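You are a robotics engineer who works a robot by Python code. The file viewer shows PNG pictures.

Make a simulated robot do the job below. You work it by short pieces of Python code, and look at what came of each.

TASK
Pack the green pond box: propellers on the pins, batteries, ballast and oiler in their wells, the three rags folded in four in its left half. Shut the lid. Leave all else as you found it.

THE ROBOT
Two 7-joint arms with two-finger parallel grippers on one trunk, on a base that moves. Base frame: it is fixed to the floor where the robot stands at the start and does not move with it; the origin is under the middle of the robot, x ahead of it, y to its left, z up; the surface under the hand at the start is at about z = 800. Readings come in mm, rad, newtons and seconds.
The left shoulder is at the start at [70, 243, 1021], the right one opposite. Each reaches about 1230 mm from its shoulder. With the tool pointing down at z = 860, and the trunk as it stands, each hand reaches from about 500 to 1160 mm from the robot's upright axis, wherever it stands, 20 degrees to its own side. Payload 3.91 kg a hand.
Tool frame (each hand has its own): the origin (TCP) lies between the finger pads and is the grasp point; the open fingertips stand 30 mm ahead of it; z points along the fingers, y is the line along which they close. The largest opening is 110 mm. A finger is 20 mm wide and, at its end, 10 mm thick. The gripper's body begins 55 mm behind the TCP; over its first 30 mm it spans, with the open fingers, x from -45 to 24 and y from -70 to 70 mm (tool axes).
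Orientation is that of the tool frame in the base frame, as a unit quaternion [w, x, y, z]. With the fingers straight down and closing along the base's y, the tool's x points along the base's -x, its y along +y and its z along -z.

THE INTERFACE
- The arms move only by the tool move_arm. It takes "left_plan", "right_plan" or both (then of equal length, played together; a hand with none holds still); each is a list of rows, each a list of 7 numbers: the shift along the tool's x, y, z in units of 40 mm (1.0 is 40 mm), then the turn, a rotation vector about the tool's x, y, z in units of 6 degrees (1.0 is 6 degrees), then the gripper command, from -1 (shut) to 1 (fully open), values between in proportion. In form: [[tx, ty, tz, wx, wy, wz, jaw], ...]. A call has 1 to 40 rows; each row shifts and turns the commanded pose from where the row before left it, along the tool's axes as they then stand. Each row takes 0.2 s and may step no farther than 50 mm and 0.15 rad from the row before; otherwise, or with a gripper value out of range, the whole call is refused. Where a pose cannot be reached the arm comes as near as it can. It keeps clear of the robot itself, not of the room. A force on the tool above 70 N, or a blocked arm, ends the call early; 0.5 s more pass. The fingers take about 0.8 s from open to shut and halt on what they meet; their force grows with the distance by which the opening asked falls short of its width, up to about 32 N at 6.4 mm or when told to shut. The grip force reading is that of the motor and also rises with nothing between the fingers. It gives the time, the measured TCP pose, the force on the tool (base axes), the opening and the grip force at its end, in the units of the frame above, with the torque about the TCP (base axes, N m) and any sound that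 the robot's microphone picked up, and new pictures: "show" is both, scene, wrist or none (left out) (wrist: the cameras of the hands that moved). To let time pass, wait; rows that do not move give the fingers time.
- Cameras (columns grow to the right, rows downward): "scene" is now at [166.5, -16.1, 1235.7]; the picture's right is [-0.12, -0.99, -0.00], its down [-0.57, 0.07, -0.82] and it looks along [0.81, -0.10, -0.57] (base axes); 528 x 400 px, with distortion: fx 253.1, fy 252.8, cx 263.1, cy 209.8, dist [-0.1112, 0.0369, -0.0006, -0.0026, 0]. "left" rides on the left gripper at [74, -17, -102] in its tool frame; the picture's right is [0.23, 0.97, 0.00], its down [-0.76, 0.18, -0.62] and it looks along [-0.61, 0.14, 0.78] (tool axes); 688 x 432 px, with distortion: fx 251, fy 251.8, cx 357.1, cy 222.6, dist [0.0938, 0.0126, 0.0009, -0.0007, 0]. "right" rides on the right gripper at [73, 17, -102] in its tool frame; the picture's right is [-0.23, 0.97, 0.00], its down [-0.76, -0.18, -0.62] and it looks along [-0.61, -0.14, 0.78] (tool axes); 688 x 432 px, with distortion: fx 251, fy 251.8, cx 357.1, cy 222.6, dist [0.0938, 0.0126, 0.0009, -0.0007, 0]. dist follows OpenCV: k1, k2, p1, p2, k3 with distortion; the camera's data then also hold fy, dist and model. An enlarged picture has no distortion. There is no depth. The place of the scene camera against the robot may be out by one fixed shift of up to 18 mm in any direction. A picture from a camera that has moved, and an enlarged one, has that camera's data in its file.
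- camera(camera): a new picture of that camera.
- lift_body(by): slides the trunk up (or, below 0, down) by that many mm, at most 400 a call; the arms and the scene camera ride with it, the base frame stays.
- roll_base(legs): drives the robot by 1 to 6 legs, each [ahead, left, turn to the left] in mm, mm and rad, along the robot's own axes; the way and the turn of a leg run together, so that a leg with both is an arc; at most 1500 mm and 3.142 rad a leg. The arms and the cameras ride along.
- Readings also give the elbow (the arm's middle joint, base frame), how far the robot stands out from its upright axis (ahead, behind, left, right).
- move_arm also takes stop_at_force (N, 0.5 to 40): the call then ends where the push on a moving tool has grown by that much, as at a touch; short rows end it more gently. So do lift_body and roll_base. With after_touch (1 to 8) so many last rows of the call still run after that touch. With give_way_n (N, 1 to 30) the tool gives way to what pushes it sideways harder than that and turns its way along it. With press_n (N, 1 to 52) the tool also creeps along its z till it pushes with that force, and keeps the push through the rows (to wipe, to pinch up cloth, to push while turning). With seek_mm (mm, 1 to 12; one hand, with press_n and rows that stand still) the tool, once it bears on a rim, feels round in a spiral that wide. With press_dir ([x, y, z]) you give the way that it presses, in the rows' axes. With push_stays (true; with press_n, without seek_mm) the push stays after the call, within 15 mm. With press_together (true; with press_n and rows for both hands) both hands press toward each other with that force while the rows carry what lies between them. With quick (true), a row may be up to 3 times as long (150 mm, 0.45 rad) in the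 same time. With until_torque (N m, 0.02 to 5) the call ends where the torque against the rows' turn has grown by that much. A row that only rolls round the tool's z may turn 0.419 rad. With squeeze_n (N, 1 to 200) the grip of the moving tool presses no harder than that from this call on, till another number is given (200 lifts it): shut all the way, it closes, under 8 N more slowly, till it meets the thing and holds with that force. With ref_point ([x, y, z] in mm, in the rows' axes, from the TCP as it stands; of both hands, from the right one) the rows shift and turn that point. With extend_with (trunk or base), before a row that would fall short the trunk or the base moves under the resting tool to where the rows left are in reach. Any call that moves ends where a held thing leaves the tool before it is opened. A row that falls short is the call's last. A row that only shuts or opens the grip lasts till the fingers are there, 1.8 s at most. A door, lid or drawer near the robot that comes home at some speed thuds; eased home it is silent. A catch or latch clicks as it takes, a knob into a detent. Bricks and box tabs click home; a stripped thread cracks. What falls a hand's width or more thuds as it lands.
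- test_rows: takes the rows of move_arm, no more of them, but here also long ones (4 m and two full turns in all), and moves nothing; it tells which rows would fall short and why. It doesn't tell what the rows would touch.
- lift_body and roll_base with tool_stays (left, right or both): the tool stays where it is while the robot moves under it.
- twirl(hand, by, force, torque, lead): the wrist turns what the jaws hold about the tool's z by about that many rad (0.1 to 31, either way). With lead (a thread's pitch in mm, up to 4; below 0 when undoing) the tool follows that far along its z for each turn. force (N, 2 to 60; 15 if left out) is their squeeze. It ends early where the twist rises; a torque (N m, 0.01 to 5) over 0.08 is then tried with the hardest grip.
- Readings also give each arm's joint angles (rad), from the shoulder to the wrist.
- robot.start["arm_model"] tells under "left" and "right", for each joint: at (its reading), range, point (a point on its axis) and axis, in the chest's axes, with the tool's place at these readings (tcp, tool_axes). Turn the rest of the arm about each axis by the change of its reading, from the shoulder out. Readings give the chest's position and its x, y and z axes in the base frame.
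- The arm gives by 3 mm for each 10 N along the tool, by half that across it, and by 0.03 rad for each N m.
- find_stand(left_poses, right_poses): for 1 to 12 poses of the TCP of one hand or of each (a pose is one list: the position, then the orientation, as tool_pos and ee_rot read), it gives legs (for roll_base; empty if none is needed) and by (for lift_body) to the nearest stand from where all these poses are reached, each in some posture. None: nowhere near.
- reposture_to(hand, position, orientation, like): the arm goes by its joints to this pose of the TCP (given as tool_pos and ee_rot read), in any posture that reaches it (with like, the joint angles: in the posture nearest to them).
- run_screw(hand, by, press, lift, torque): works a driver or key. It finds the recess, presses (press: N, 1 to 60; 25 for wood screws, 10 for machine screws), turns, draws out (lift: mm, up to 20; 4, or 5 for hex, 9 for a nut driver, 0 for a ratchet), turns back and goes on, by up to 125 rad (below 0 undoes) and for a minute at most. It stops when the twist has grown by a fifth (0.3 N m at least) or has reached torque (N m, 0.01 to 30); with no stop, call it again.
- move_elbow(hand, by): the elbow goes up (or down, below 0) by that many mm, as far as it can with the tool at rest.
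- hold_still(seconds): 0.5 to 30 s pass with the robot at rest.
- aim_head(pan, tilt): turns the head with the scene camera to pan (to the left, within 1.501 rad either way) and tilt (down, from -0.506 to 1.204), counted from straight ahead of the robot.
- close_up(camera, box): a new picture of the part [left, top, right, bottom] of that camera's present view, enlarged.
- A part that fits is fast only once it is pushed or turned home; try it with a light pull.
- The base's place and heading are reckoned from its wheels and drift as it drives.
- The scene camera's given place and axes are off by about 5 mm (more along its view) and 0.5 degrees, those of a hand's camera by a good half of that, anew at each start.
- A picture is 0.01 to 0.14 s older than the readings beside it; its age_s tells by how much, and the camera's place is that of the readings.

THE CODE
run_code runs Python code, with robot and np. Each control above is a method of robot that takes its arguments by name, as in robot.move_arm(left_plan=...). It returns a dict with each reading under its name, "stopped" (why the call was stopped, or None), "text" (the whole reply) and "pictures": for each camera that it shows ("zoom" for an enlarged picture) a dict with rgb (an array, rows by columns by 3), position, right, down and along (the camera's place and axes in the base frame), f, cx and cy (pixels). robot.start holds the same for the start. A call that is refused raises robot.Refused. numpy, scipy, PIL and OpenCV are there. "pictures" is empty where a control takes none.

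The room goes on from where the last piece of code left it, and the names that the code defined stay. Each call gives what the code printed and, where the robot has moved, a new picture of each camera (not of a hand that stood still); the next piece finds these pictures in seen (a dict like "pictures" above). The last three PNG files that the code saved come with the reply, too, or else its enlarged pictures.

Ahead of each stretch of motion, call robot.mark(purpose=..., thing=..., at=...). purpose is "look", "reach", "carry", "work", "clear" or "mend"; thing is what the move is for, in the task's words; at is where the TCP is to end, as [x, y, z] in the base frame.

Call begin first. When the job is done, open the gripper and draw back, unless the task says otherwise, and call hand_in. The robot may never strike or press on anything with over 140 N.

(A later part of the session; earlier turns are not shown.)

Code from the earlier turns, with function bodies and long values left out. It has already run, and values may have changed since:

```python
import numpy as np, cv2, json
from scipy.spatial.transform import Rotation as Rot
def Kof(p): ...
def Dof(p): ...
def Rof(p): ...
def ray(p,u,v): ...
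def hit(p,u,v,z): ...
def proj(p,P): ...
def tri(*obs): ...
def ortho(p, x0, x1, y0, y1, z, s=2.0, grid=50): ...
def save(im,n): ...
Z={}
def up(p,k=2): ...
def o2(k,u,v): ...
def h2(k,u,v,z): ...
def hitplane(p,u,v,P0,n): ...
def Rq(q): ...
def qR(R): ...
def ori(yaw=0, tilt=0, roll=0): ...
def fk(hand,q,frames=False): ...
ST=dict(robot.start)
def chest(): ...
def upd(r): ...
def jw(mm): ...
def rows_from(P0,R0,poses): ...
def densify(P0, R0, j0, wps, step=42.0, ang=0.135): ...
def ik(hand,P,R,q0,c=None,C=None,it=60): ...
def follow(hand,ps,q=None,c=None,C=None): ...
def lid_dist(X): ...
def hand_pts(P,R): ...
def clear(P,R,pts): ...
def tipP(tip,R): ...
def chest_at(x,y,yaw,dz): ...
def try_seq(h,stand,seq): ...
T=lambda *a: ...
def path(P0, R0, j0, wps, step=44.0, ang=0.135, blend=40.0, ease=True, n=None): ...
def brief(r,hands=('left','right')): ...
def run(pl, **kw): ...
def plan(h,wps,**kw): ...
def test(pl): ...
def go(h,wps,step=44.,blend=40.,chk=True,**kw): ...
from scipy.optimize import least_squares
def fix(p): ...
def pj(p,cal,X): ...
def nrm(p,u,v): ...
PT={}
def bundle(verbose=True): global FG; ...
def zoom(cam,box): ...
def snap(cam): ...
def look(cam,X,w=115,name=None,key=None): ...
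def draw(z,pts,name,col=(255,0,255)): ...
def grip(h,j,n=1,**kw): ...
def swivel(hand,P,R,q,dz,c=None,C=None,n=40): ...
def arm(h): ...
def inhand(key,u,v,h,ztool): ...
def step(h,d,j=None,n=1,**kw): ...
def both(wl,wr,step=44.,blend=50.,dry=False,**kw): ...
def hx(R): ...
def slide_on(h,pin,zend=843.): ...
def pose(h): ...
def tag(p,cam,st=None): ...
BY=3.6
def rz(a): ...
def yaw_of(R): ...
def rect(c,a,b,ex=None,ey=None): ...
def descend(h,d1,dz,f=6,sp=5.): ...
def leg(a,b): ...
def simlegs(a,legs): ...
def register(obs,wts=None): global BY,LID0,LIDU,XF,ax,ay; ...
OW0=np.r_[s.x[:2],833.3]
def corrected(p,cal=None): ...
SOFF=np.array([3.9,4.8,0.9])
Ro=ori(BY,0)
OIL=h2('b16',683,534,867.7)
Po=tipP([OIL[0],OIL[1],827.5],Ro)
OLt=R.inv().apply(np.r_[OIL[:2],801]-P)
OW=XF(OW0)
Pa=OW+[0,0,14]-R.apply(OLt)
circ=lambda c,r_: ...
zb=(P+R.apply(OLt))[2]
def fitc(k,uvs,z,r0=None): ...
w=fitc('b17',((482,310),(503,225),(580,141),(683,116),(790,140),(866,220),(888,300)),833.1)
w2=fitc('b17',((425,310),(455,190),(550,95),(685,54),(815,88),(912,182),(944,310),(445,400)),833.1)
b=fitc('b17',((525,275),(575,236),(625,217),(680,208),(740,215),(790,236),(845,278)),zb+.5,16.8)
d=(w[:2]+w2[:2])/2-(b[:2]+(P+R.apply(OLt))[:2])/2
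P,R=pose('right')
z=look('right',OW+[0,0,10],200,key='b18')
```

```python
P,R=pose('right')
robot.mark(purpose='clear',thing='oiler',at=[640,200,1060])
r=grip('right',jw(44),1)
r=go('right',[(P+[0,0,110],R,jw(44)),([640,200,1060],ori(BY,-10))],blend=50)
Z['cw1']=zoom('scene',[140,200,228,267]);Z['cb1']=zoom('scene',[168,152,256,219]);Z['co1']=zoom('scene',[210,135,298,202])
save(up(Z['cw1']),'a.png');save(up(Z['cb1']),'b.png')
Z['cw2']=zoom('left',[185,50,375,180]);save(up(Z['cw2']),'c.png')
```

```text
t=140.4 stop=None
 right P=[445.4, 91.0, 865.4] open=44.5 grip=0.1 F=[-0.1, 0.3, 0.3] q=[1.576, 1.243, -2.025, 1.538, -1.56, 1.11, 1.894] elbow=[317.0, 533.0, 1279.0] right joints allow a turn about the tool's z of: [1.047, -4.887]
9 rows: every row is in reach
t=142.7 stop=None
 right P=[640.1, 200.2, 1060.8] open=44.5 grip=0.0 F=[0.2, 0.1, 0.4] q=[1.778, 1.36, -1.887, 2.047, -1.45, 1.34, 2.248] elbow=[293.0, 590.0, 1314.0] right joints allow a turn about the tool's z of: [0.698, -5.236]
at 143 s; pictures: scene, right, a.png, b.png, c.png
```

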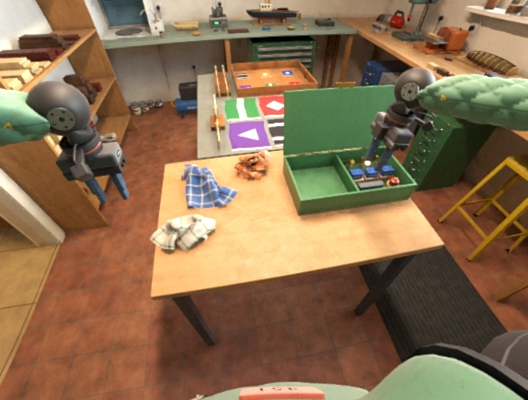

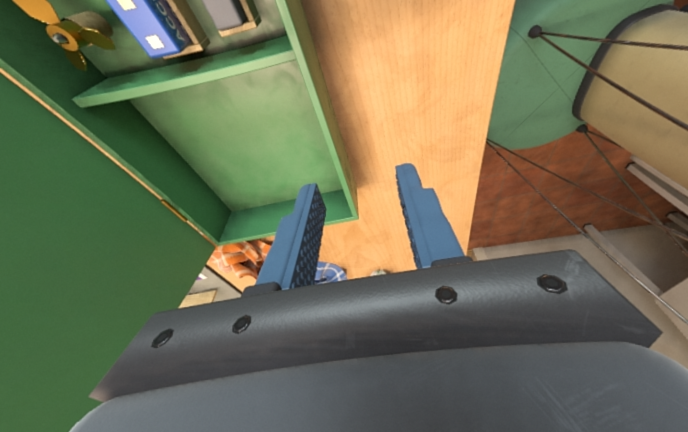

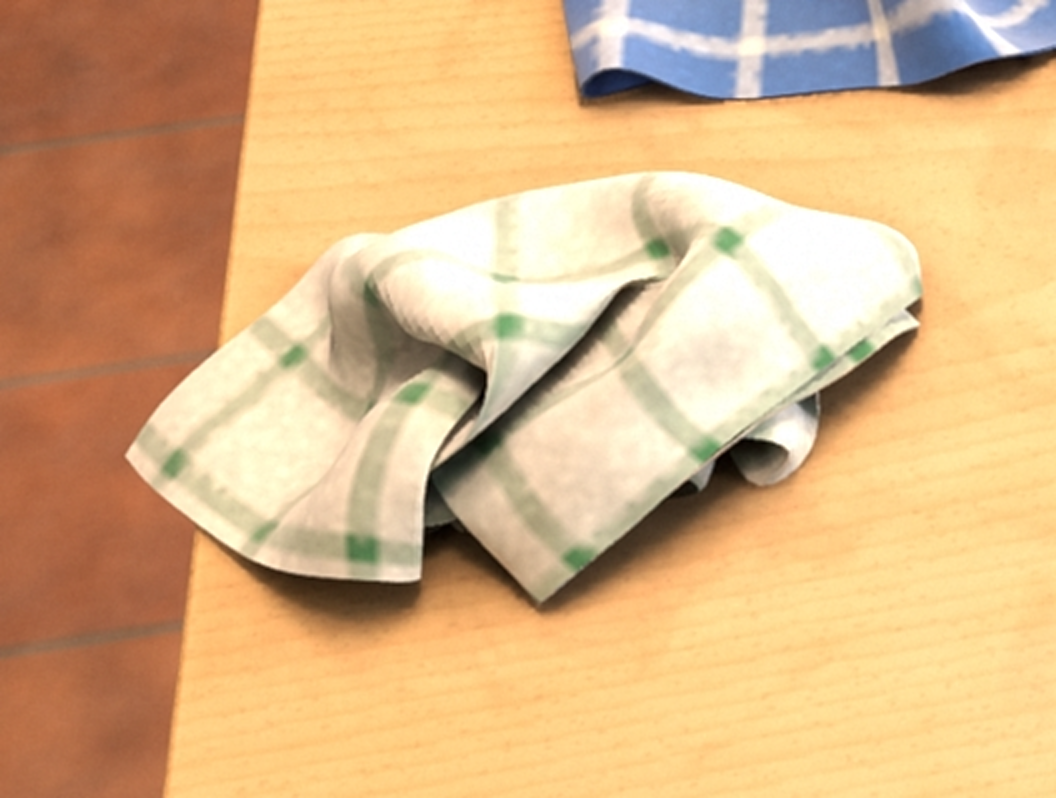

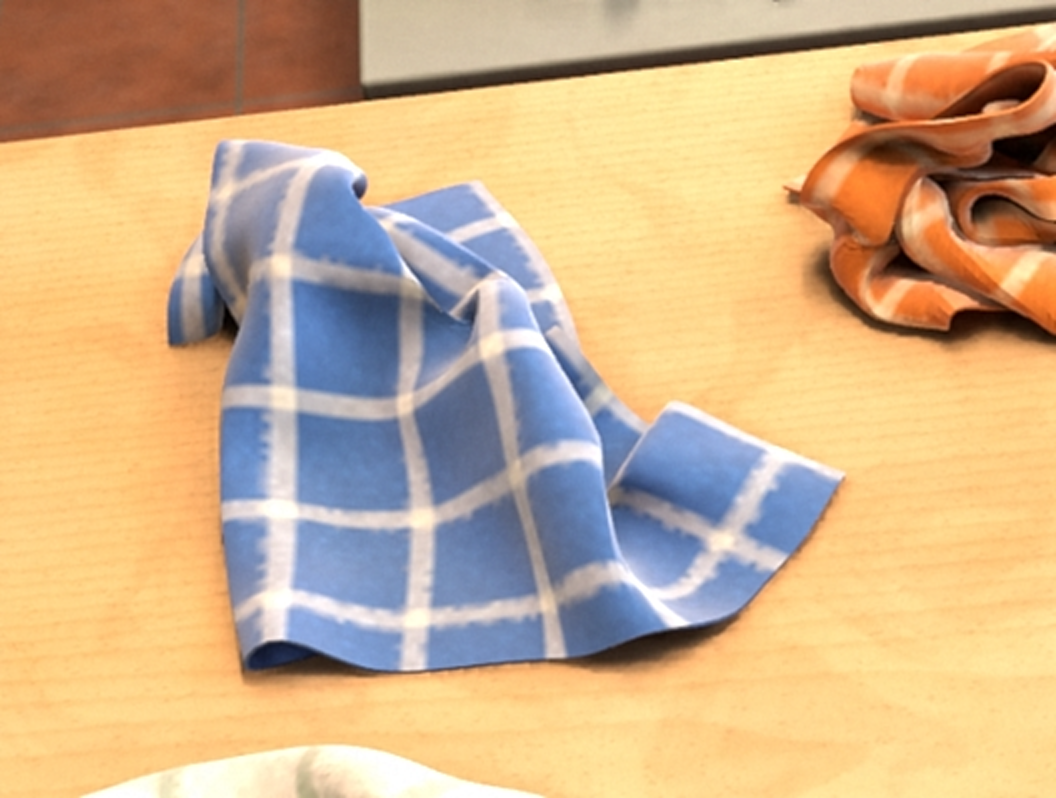

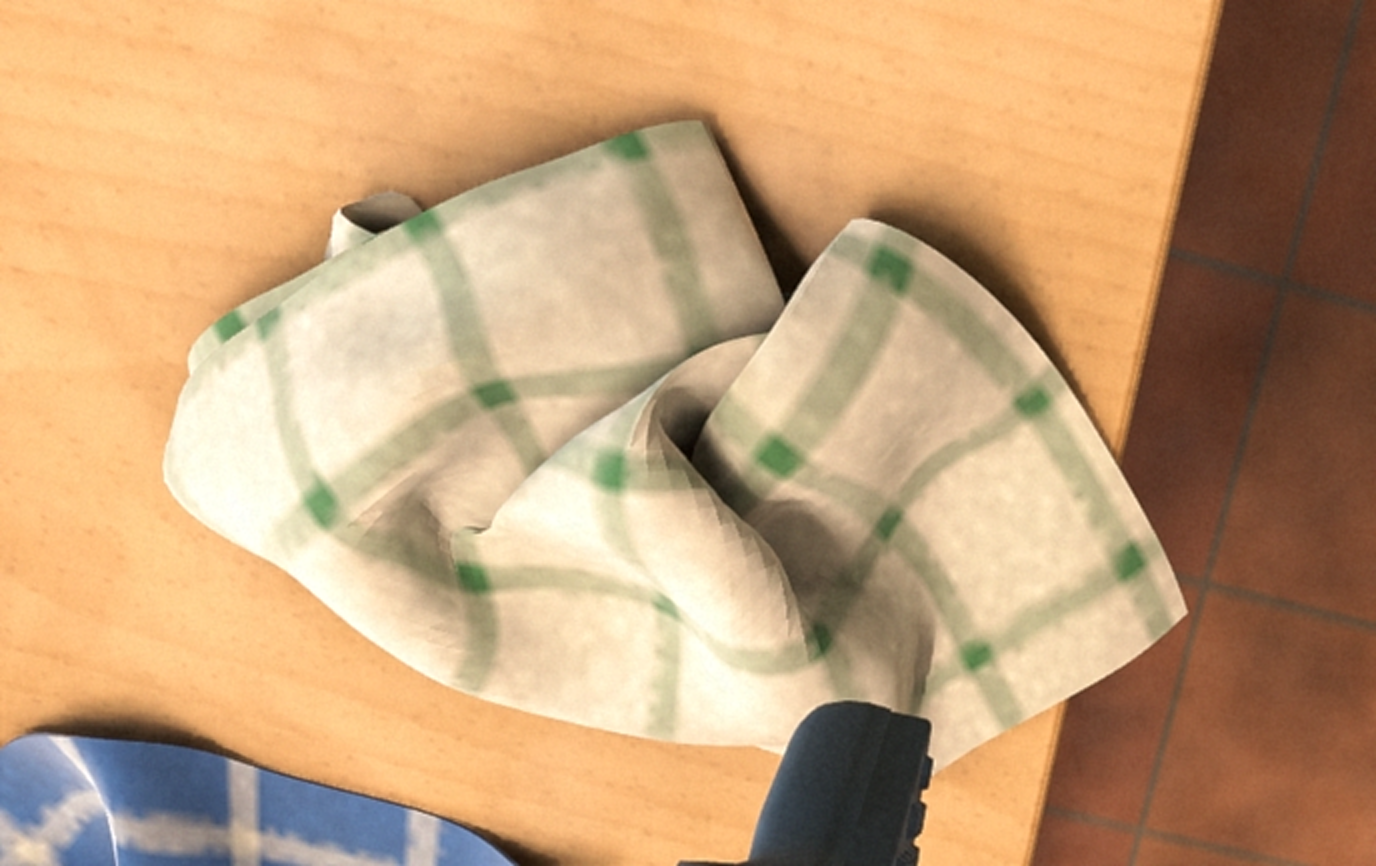

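```python
Z['cb2']=zoom('left',[140,140,300,260]);save(up(Z['cb2']),'a.png')
Z['co2']=zoom('left',[45,180,175,275]);save(up(Z['co2']),'b.png');save(up(Z['co1']),'c.png')
for n,a,b in (('W1',(541,604),(704,122)),('W2',(126,456),(1187,612)),('fold',(421,580),(862,220)),('g',(175,463),(1130,561)),('g',(262,535),(1032,402)),('g',(361,548),(889,270)),('g',(293,356),(976,655)),('g',(412,393),(779,456)),
  ('h',(578,556),(627,146)),('h',(707,447),(424,224)),('h',(823,358),(267,322)),('h',(729,240),(319,506)),('top',(508,325),(610,470)),('W3?',(919,324),(190,355))):
    print(n,T(('cw1',*a),('cw2',*b)))
print('table',[h2('cw2',*uv,801) for uv in((1215,0),(1030,865))],[hit(snap('scene'),*uv,801) for uv in((152,297),(444,245),(164,163))])
print('box',PT['FL'],PT['FR'])
```

```text
W1 (array([1218.5,  276.7,  800.2]), [0.3, 0.3])
W2 (array([1343.6,  206. ,  789.2]), [0.2, 0.2])
fold (array([1251.4,  268.6,  803.1]), [1.3, 1.3])
g (array([1325.8,  216.4,  797.4]), [0.1, 0.1])
g (array([1295.4,  246. ,  801.7]), [0.9, 0.9])
g (array([1261.3,  266.8,  820.5]), [0.4, 0.4])
g (array([1297. ,  184.1,  800.1]), [0.3, 0.3])
g (array([1248.2,  229.5,  836.5]), [0.3, 0.3])
h (array([1206.6,  270.2,  811.5]), [0.2, 0.2])
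h (array([1172.1,  246.1,  821.3]), [0.2, 0.2])
h (array([1142. ,  217. ,  818.7]), [0.4, 0.4])
h (array([1163.3,  195.3,  847.9]), [0.6, 0.6])
top (array([1219.3,  222.8,  853.5]), [0.3, 0.3])
W3? (array([1118.5,  197. ,  802. ]), [1.2, 1.2])
table [array([1309.5,  328.2,  801. ]), array([1323.9,  132.5,  801. ])] [array([1298.3,  419.9,  801. ]), array([374. , 360.8, 801. ]), array([1348.4, -184.6,  801. ])]
box [835.9 177.8 879. ] [850.8 -60.9 879.3]
at 143 s; pictures: a.png, b.png, c.png
```

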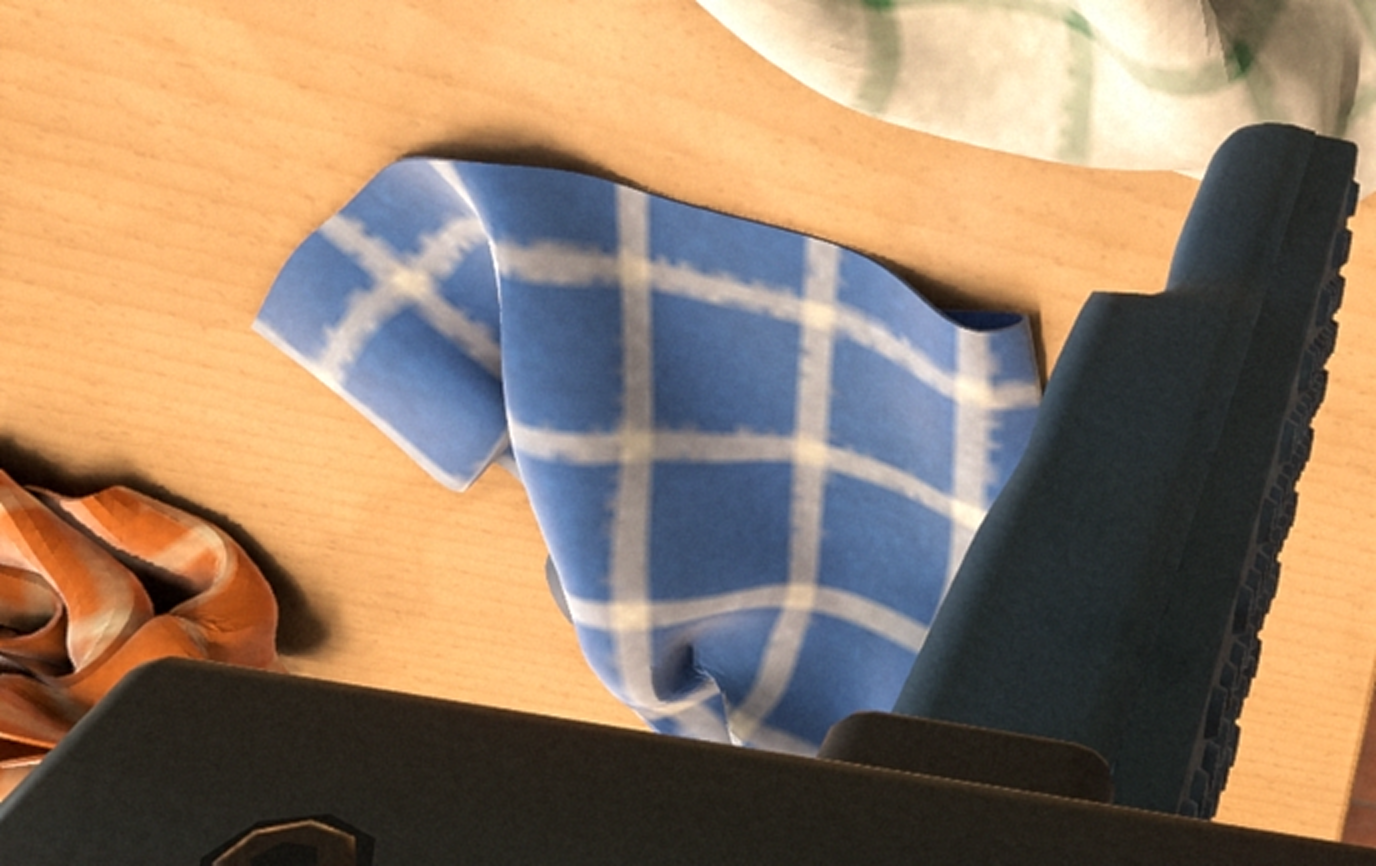

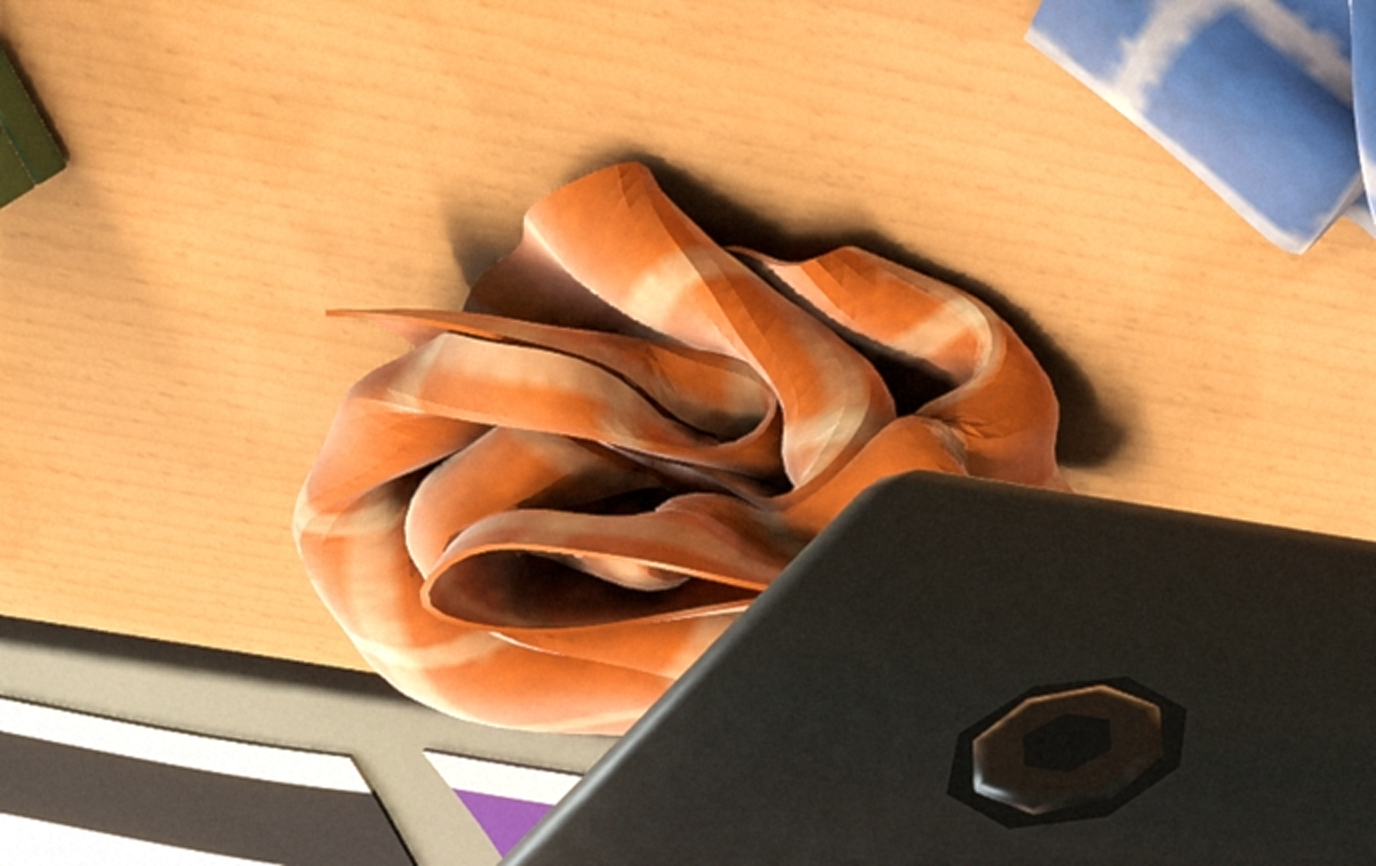

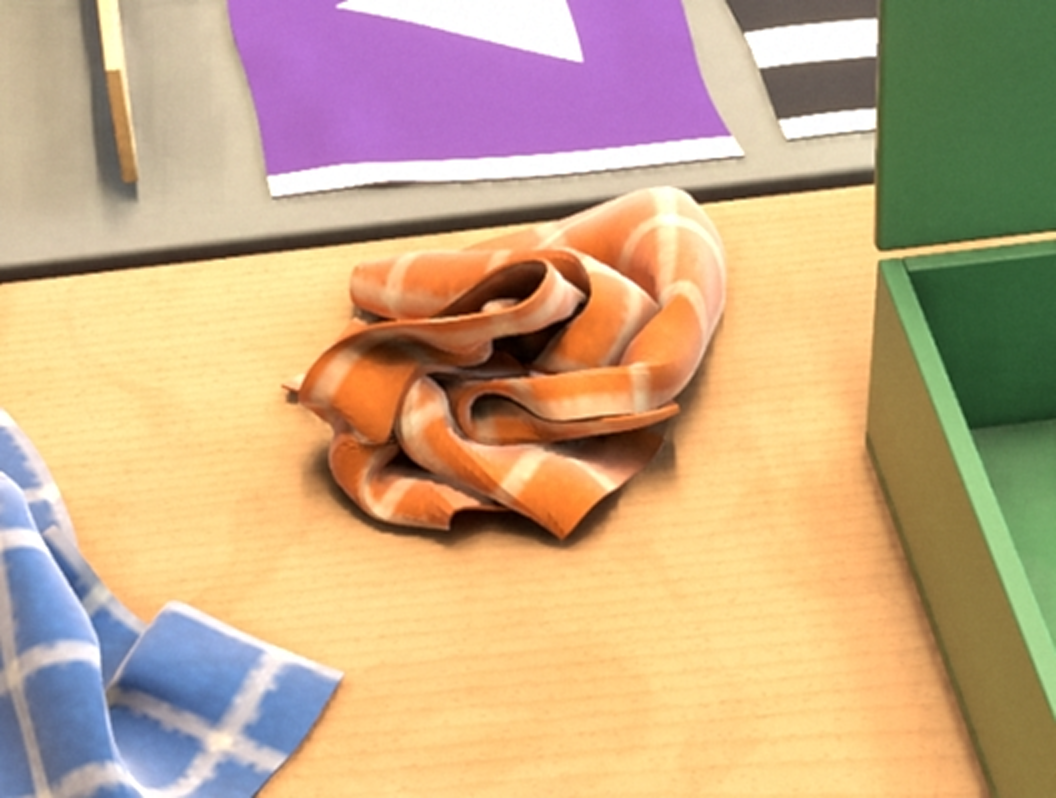

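```python
def unit(v): v=np.array(v,float);return v/np.linalg.norm(v)
def RZX(z,x):
    z=unit(z);x=np.array(x,float);x=unit(x-z*(x@z));return Rot.from_matrix(np.array([x,np.cross(z,x),z]).T)
Rw=RZX([-.766,0,-.643],[0,1,0])
tip=np.array([1324.5,206.5,799.]);Pw=tipP(tip,Rw)
robot.mark(purpose='reach',thing='rag',at=Pw.tolist())
r=go('left',[(Pw-Rw.apply([0,0,90]),Rw,jw(56)),(Pw-Rw.apply([0,0,40]),Rw,jw(56))],blend=40)
z=look('left',[1330,206,795],260,key='cw3');draw(z,[tip,[1343.6,206,789.2],[1325.8,216.4,797.4],[1318.5,206,801]],'a.png')
```

```text
9 rows: every row is in reach
t=146.0 stop=None
 left P=[1379.5, 207.4, 843.5] open=55.4 grip=0.1 F=[0.2, -0.2, -0.3] q=[0.934, 1.086, -1.363, 1.744, -1.016, 0.92, -2.998] elbow=[1763.0, 625.0, 1132.0] left joints allow a turn about the tool's z of: [0.0, -6.283]
at 146 s; pictures: scene, left, a.png
```

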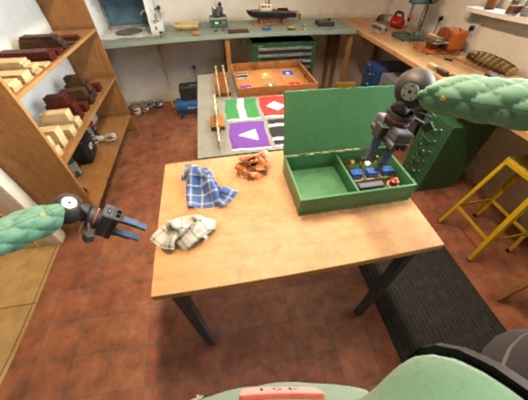

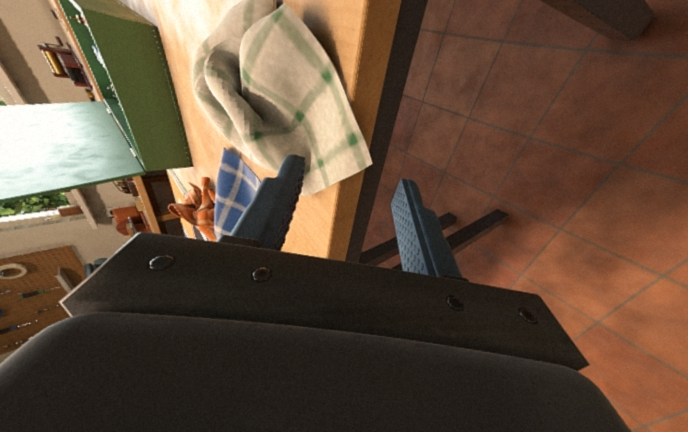

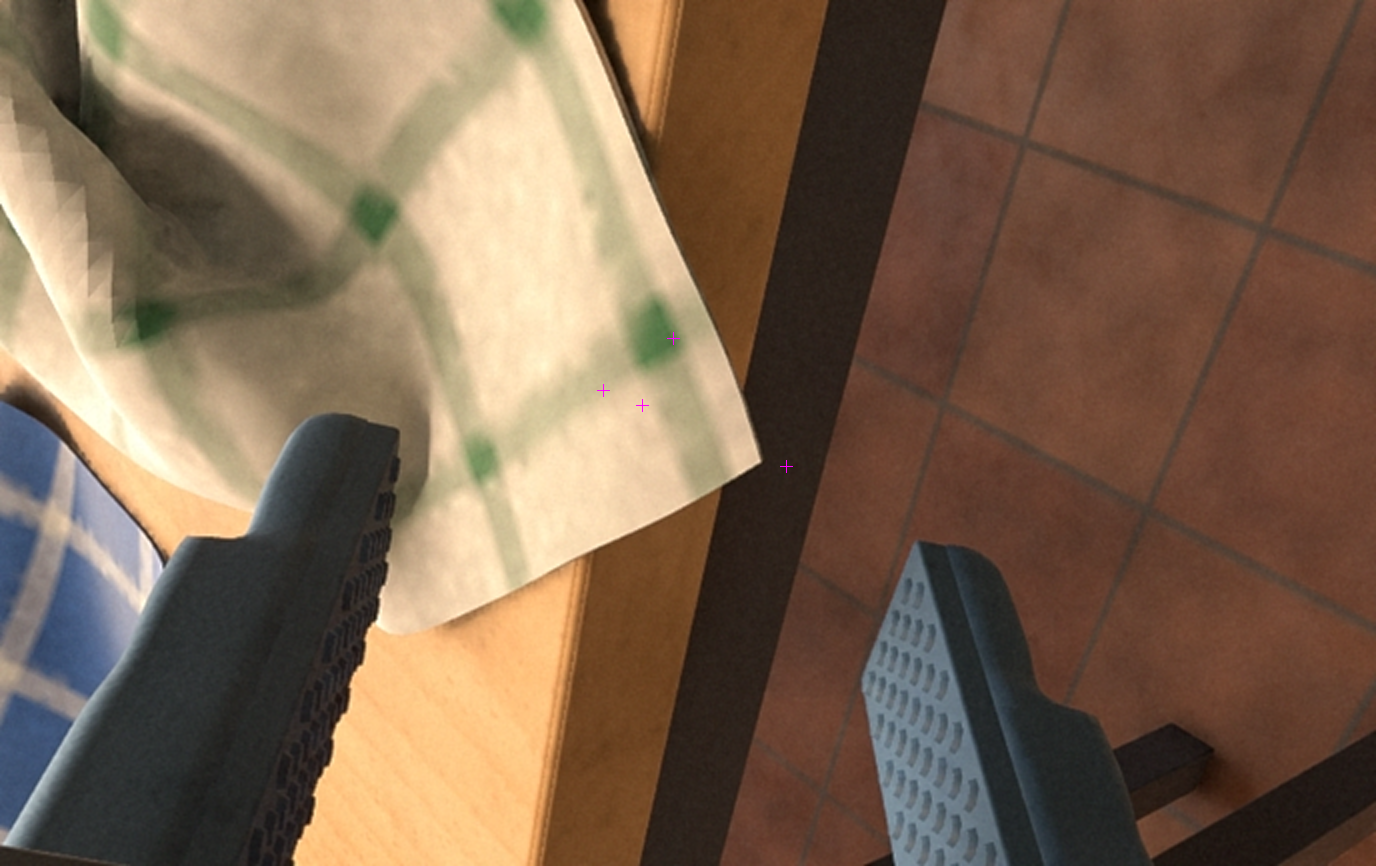

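```python
pairs=[((1187,612),(762,461),(126,456)),((1130,561),(655,333),(175,463)),((976,655),(481,457),(293,356)),((1032,402),(522,14),(262,535))]
E=[]
for a,b,c in pairs:
    X,e=T(('cw2',*a),('cw3',*b));o,d=ray(*o2('cw1',*c));v=(X-o)-d*((X-o)@d);E.append(v);print(X,e,v)
print('edge',[h2('cw3',*uv,801) for uv in((678,0),(582,570),(550,865))])
```

```text
[1343.   207.2  793.4] [0.2, 0.2] [ 0.7 -1.2  1.2]
[1325.6  217.5  800.5] [0.2, 0.2] [ 1.  -0.6  0.9]
[1296.8  185.   803. ] [0.2, 0.2] [ 0.5 -0.9  0.9]
[1294.8  246.   805.3] [0.3, 0.3] [-0.3 -2.2  1.4]
edge [array([1317.8,  253.9,  801. ]), array([1321.9,  179.2,  801. ]), array([1329.3,  125.3,  801. ])]
at 146 s; pictures: none, as the robot has not moved
```

```python
SOFF=SOFF+[0.4,-0.8,0.8]
for p in Z.values(): fix(p)
tip=np.array([1323.5,207,801.]);Pw=tipP(tip,Rw)
r=go('left',[(Pw,Rw)],step=18)
r=grip('left',-1,2,squeeze_n=200)
z=look('left',[1330,206,800],220,key='cw4');save(up(z),'a.png')
```

```text
4 rows: every row is in reach
t=147.6 stop=None
 left P=[1346.3, 207.7, 820.2] open=55.4 grip=0.1 F=[0.7, 0.1, -0.1] q=[0.909, 1.04, -1.374, 1.742, -1.051, 0.869, -2.969] elbow=[1750.0, 611.0, 1114.0] left joints allow a turn about the tool's z of: [0.0, -6.283]
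t=148.8 stop=None
 left P=[1346.1, 207.2, 822.9] open=2.0 grip=31.6 F=[-0.7, 0.3, 5.7] q=[0.909, 1.04, -1.368, 1.742, -1.042, 0.873, -2.972] elbow=[1750.0, 611.0, 1114.0] left joints allow a turn about the tool's z of: [0.0, -6.283]
at 149 s; pictures: scene, left, a.png
```

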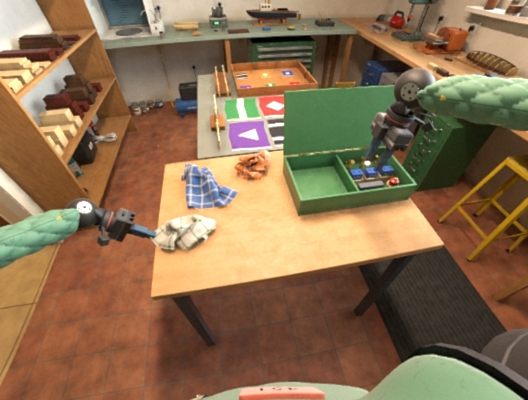

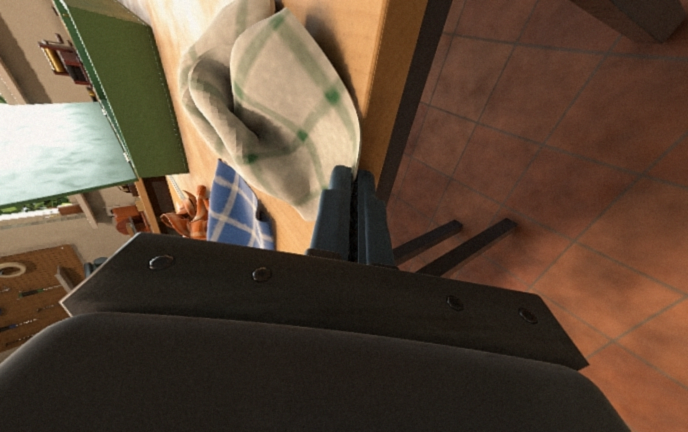

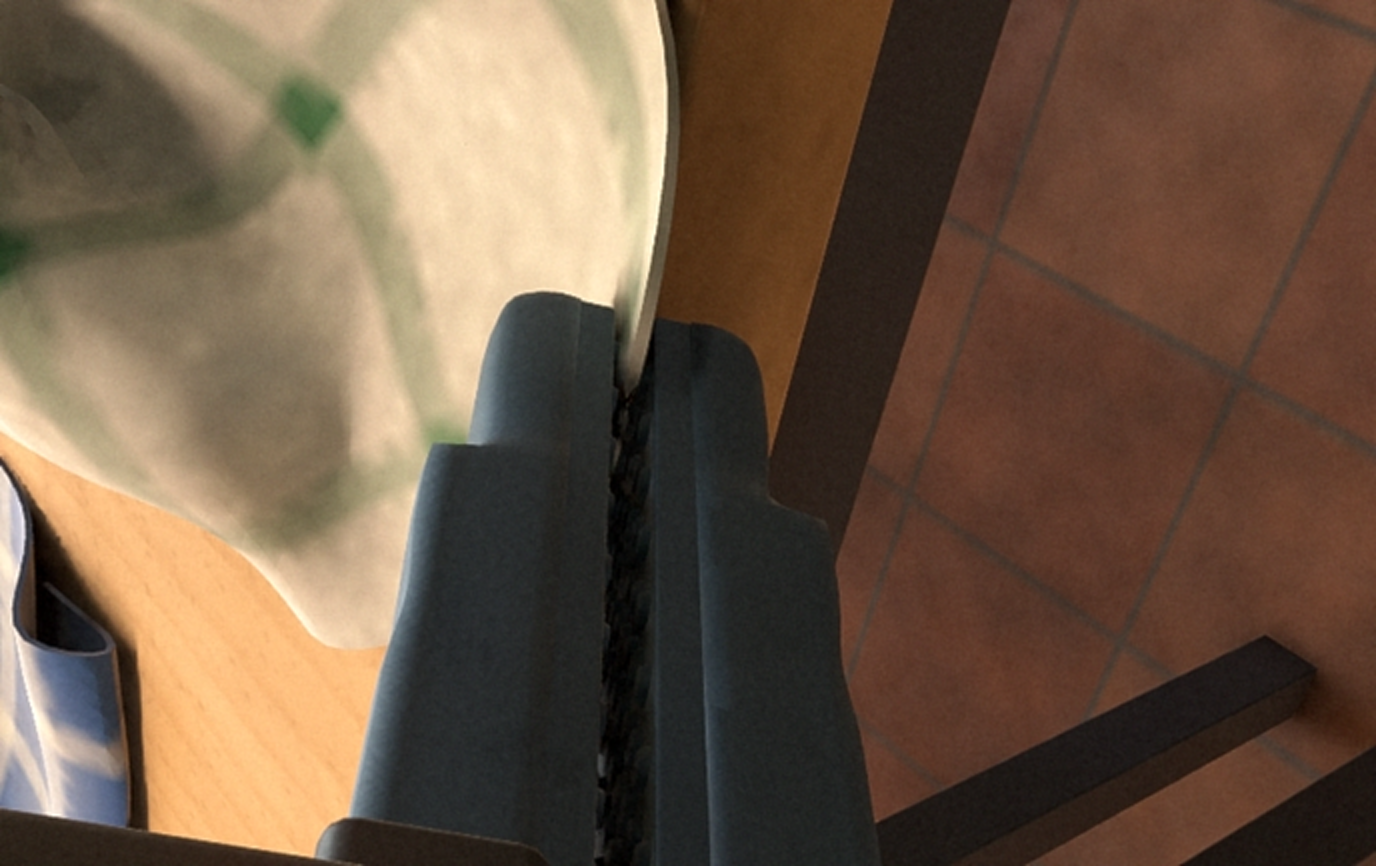

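```python
P,R=pose('left')
robot.mark(purpose='work',thing='rag',at=[1130,260,1270])
r=go('left',[(P+[-5,5,60],R),([1240,240,1060],ori(-60,0)),([1130,260,1270],ori(0,0))],blend=60,step=38)
z=zoom('scene',[90,60,400,330]);Z['h1']=z;save(up(z),'a.png')
```

```text
19 rows: every row is in reach
t=153.7 stop=None
 left P=[1127.4, 262.3, 1266.9] open=2.0 grip=32.1 F=[0.1, 0.1, -0.1] q=[1.752, 0.63, -1.428, 2.08, -1.325, 1.721, -0.173] elbow=[1608.0, 394.0, 1382.0] left joints allow a turn about the tool's z of: [2.793, -3.316]
at 154 s; pictures: scene, left, a.png
```

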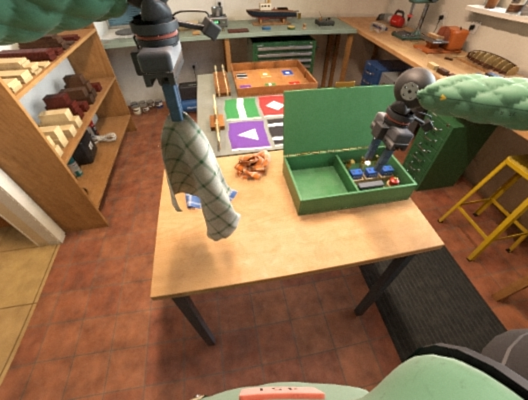

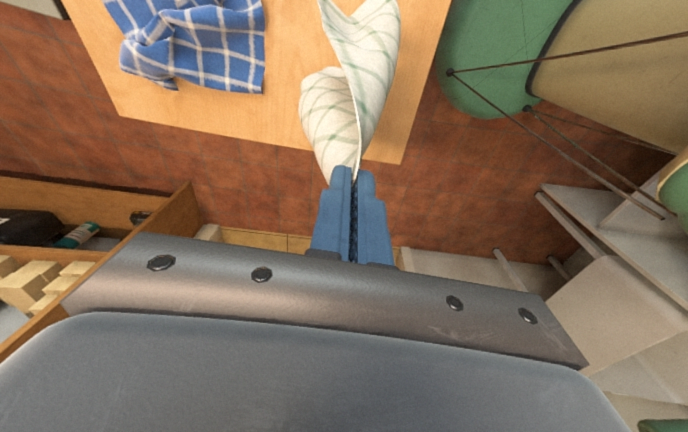

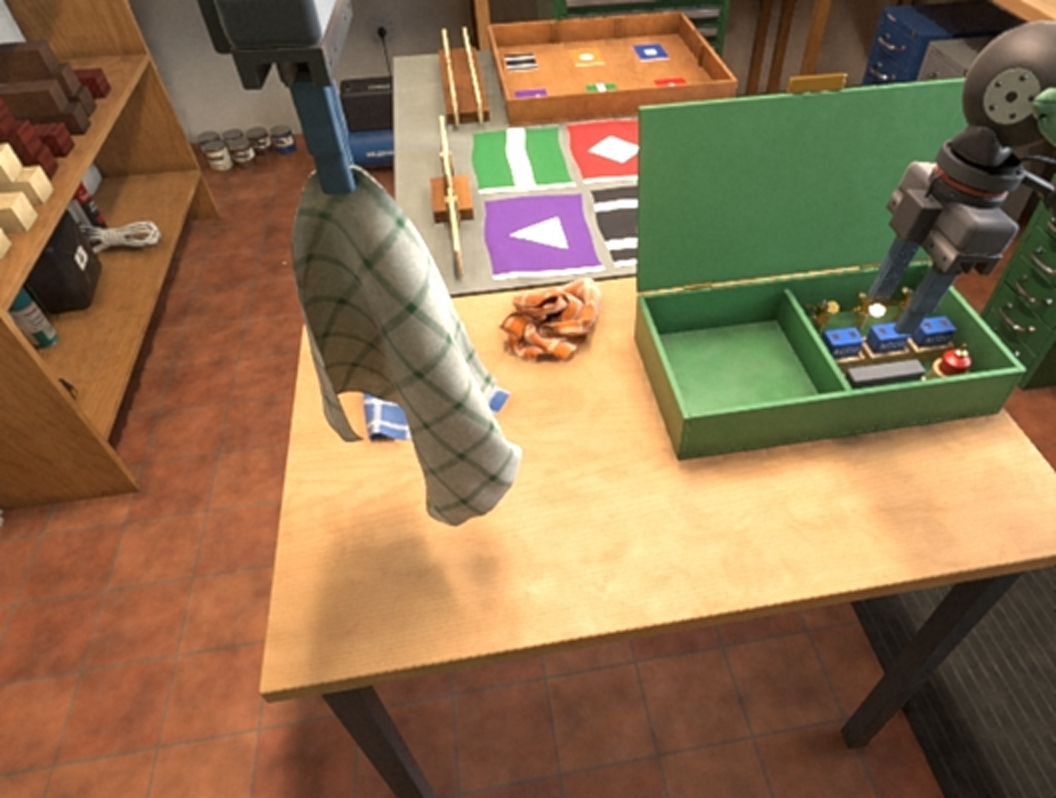

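```python
Z['h1']=zoom('scene',[130,105,290,250]);save(up(Z['h1']),'a.png')
Z['h2']=zoom('left',[250,0,460,190]);save(up(Z['h2']),'b.png')
```

```text
at 158 s; pictures: a.png, b.png
```

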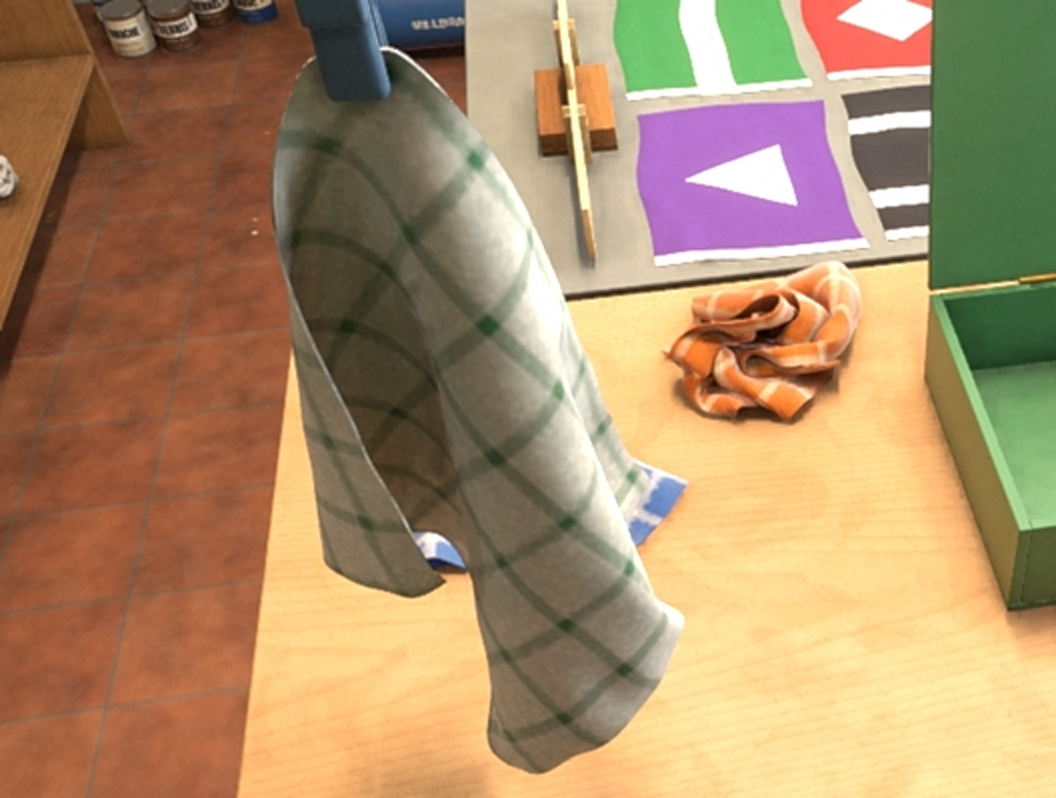

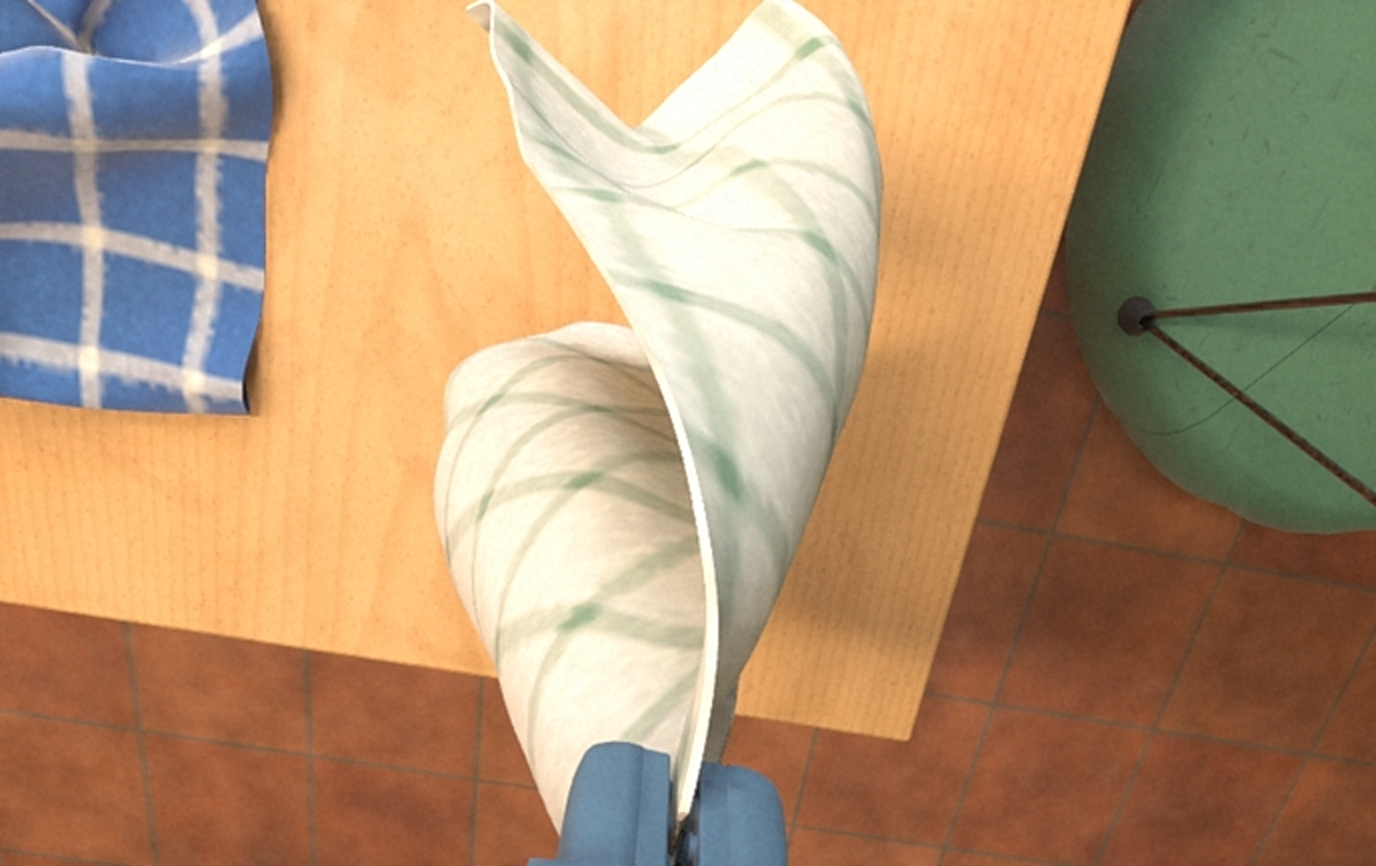

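```python
Z['h1']=zoom('scene',[175,140,275,250]);save(up(Z['h1']),'a.png')
Z['h2']=zoom('left',[280,0,420,90]);save(up(Z['h2']),'b.png')
```

```text
at 160 s; pictures: a.png, b.png
```

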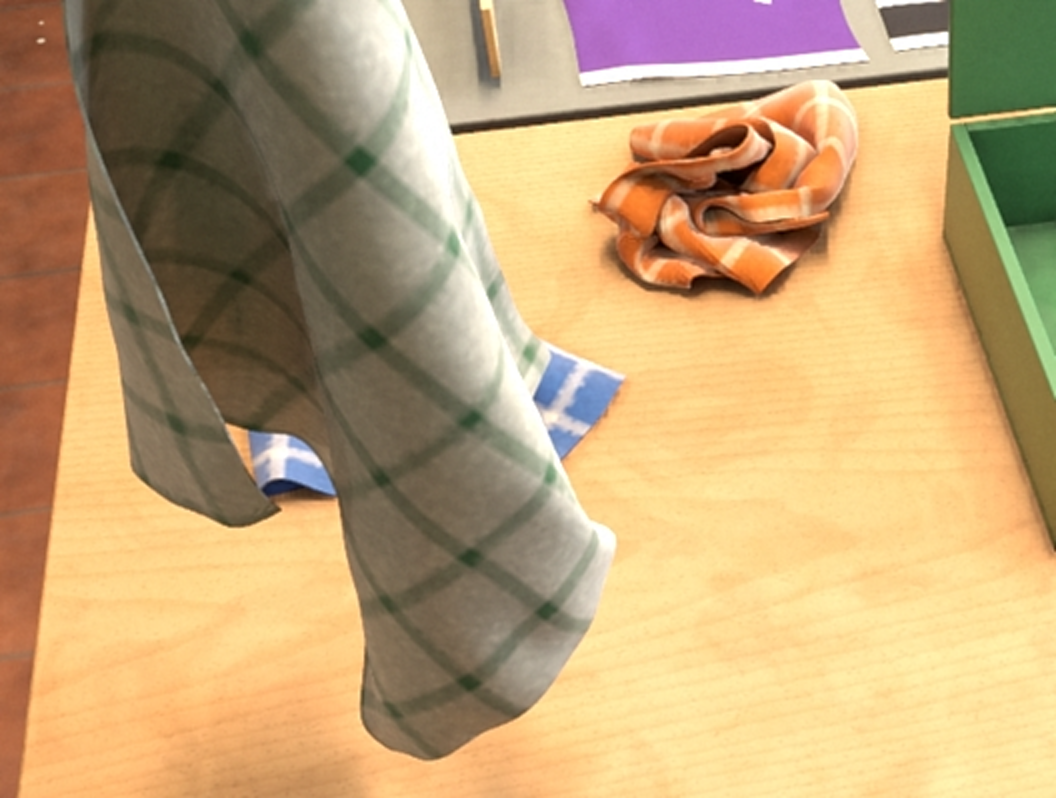

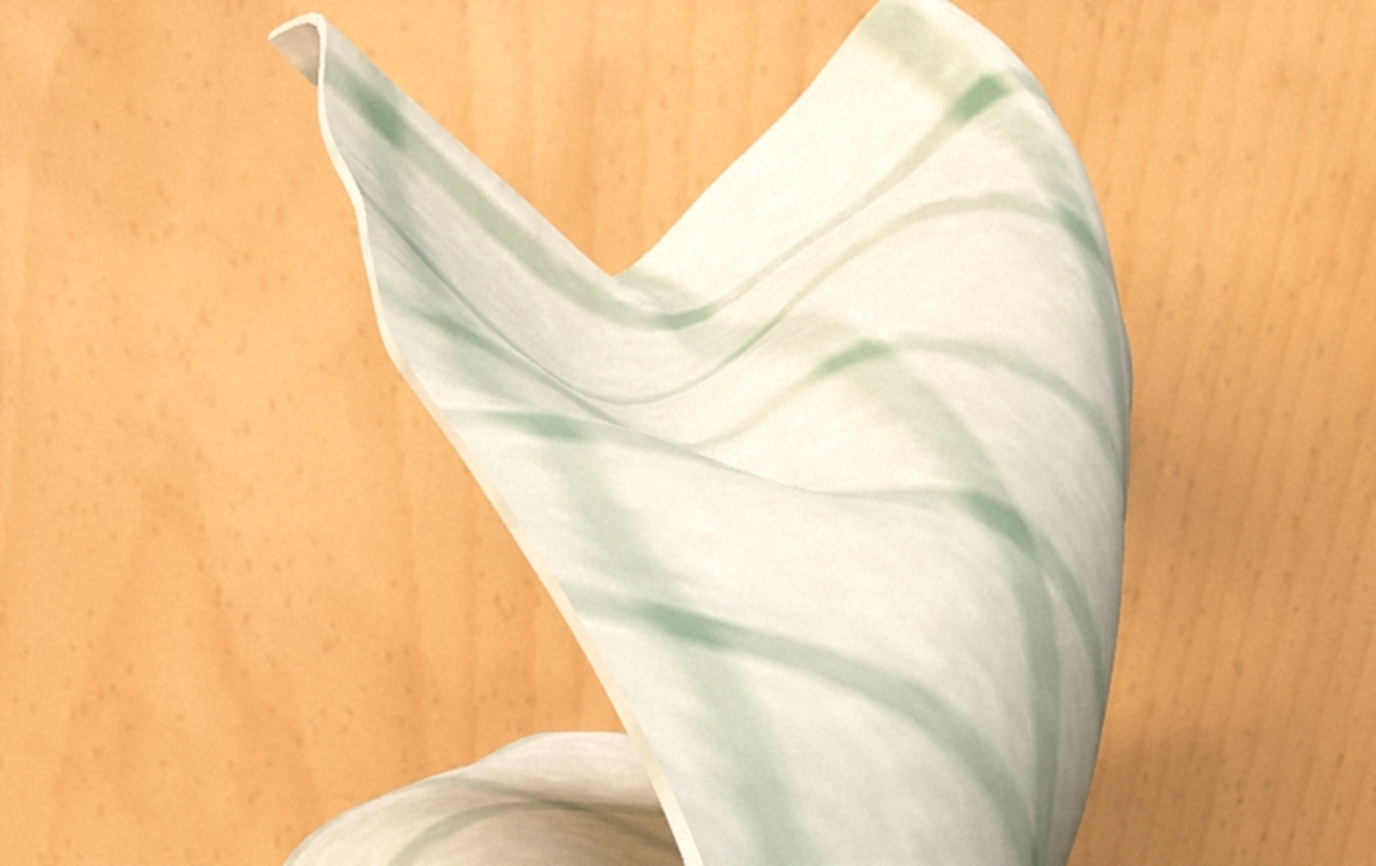

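```python
print('cross',T(('h1',530,352),('h2',382,118)))
print('bend',T(('h1',551,352),('h2',318,14)))
print('c2',T(('h1',495,285),('h2',445,325)),T(('h1',495,285),('h2',400,240)))
print('c3',T(('h1',468,210),('h2',560,427)),T(('h1',468,210),('h2',445,325)))
print('fold',T(('h1',552,475),('h2',985,95)),T(('h1',455,243),('h2',860,355)),T(('h1',362,162),('h2',1000,520)))
print(pose('right'),ST['right_joint angles'])
```

```text
cross (array([1066.4,  207.3,  993.2]), [0.0, 0.0])
bend (array([1059.1,  197.7,  983.1]), [0.1, 0.1])
c2 (array([1076.7,  220.9, 1040.7]), [3.2, 3.2]) (array([1074.2,  214.8, 1035.3]), [0.0, 0.0])
c3 (array([1078.6,  236. , 1088.1]), [2.5, 2.5]) (array([1077.2,  223.9, 1078.1]), [0.5, 0.5])
fold (array([1053.7,  275.2,  996.6]), [5.5, 5.5]) (array([1073.9,  261.8, 1095.7]), [5.0, 5.0]) (array([1086.7,  273.6, 1139.2]), [12.9, 12.9])
(array([ 640. ,  200.2, 1060.6]), Rotation.from_matrix(array([[-1. , -0.1,  0.2],
                            [-0.1,  1. ,  0. ],
                            [-0.2,  0. , -1. ]]))) [1.799, 1.358, -1.906, 2.051, -1.447, 1.337, 2.251]
at 160 s; pictures: none, as the robot has not moved
```

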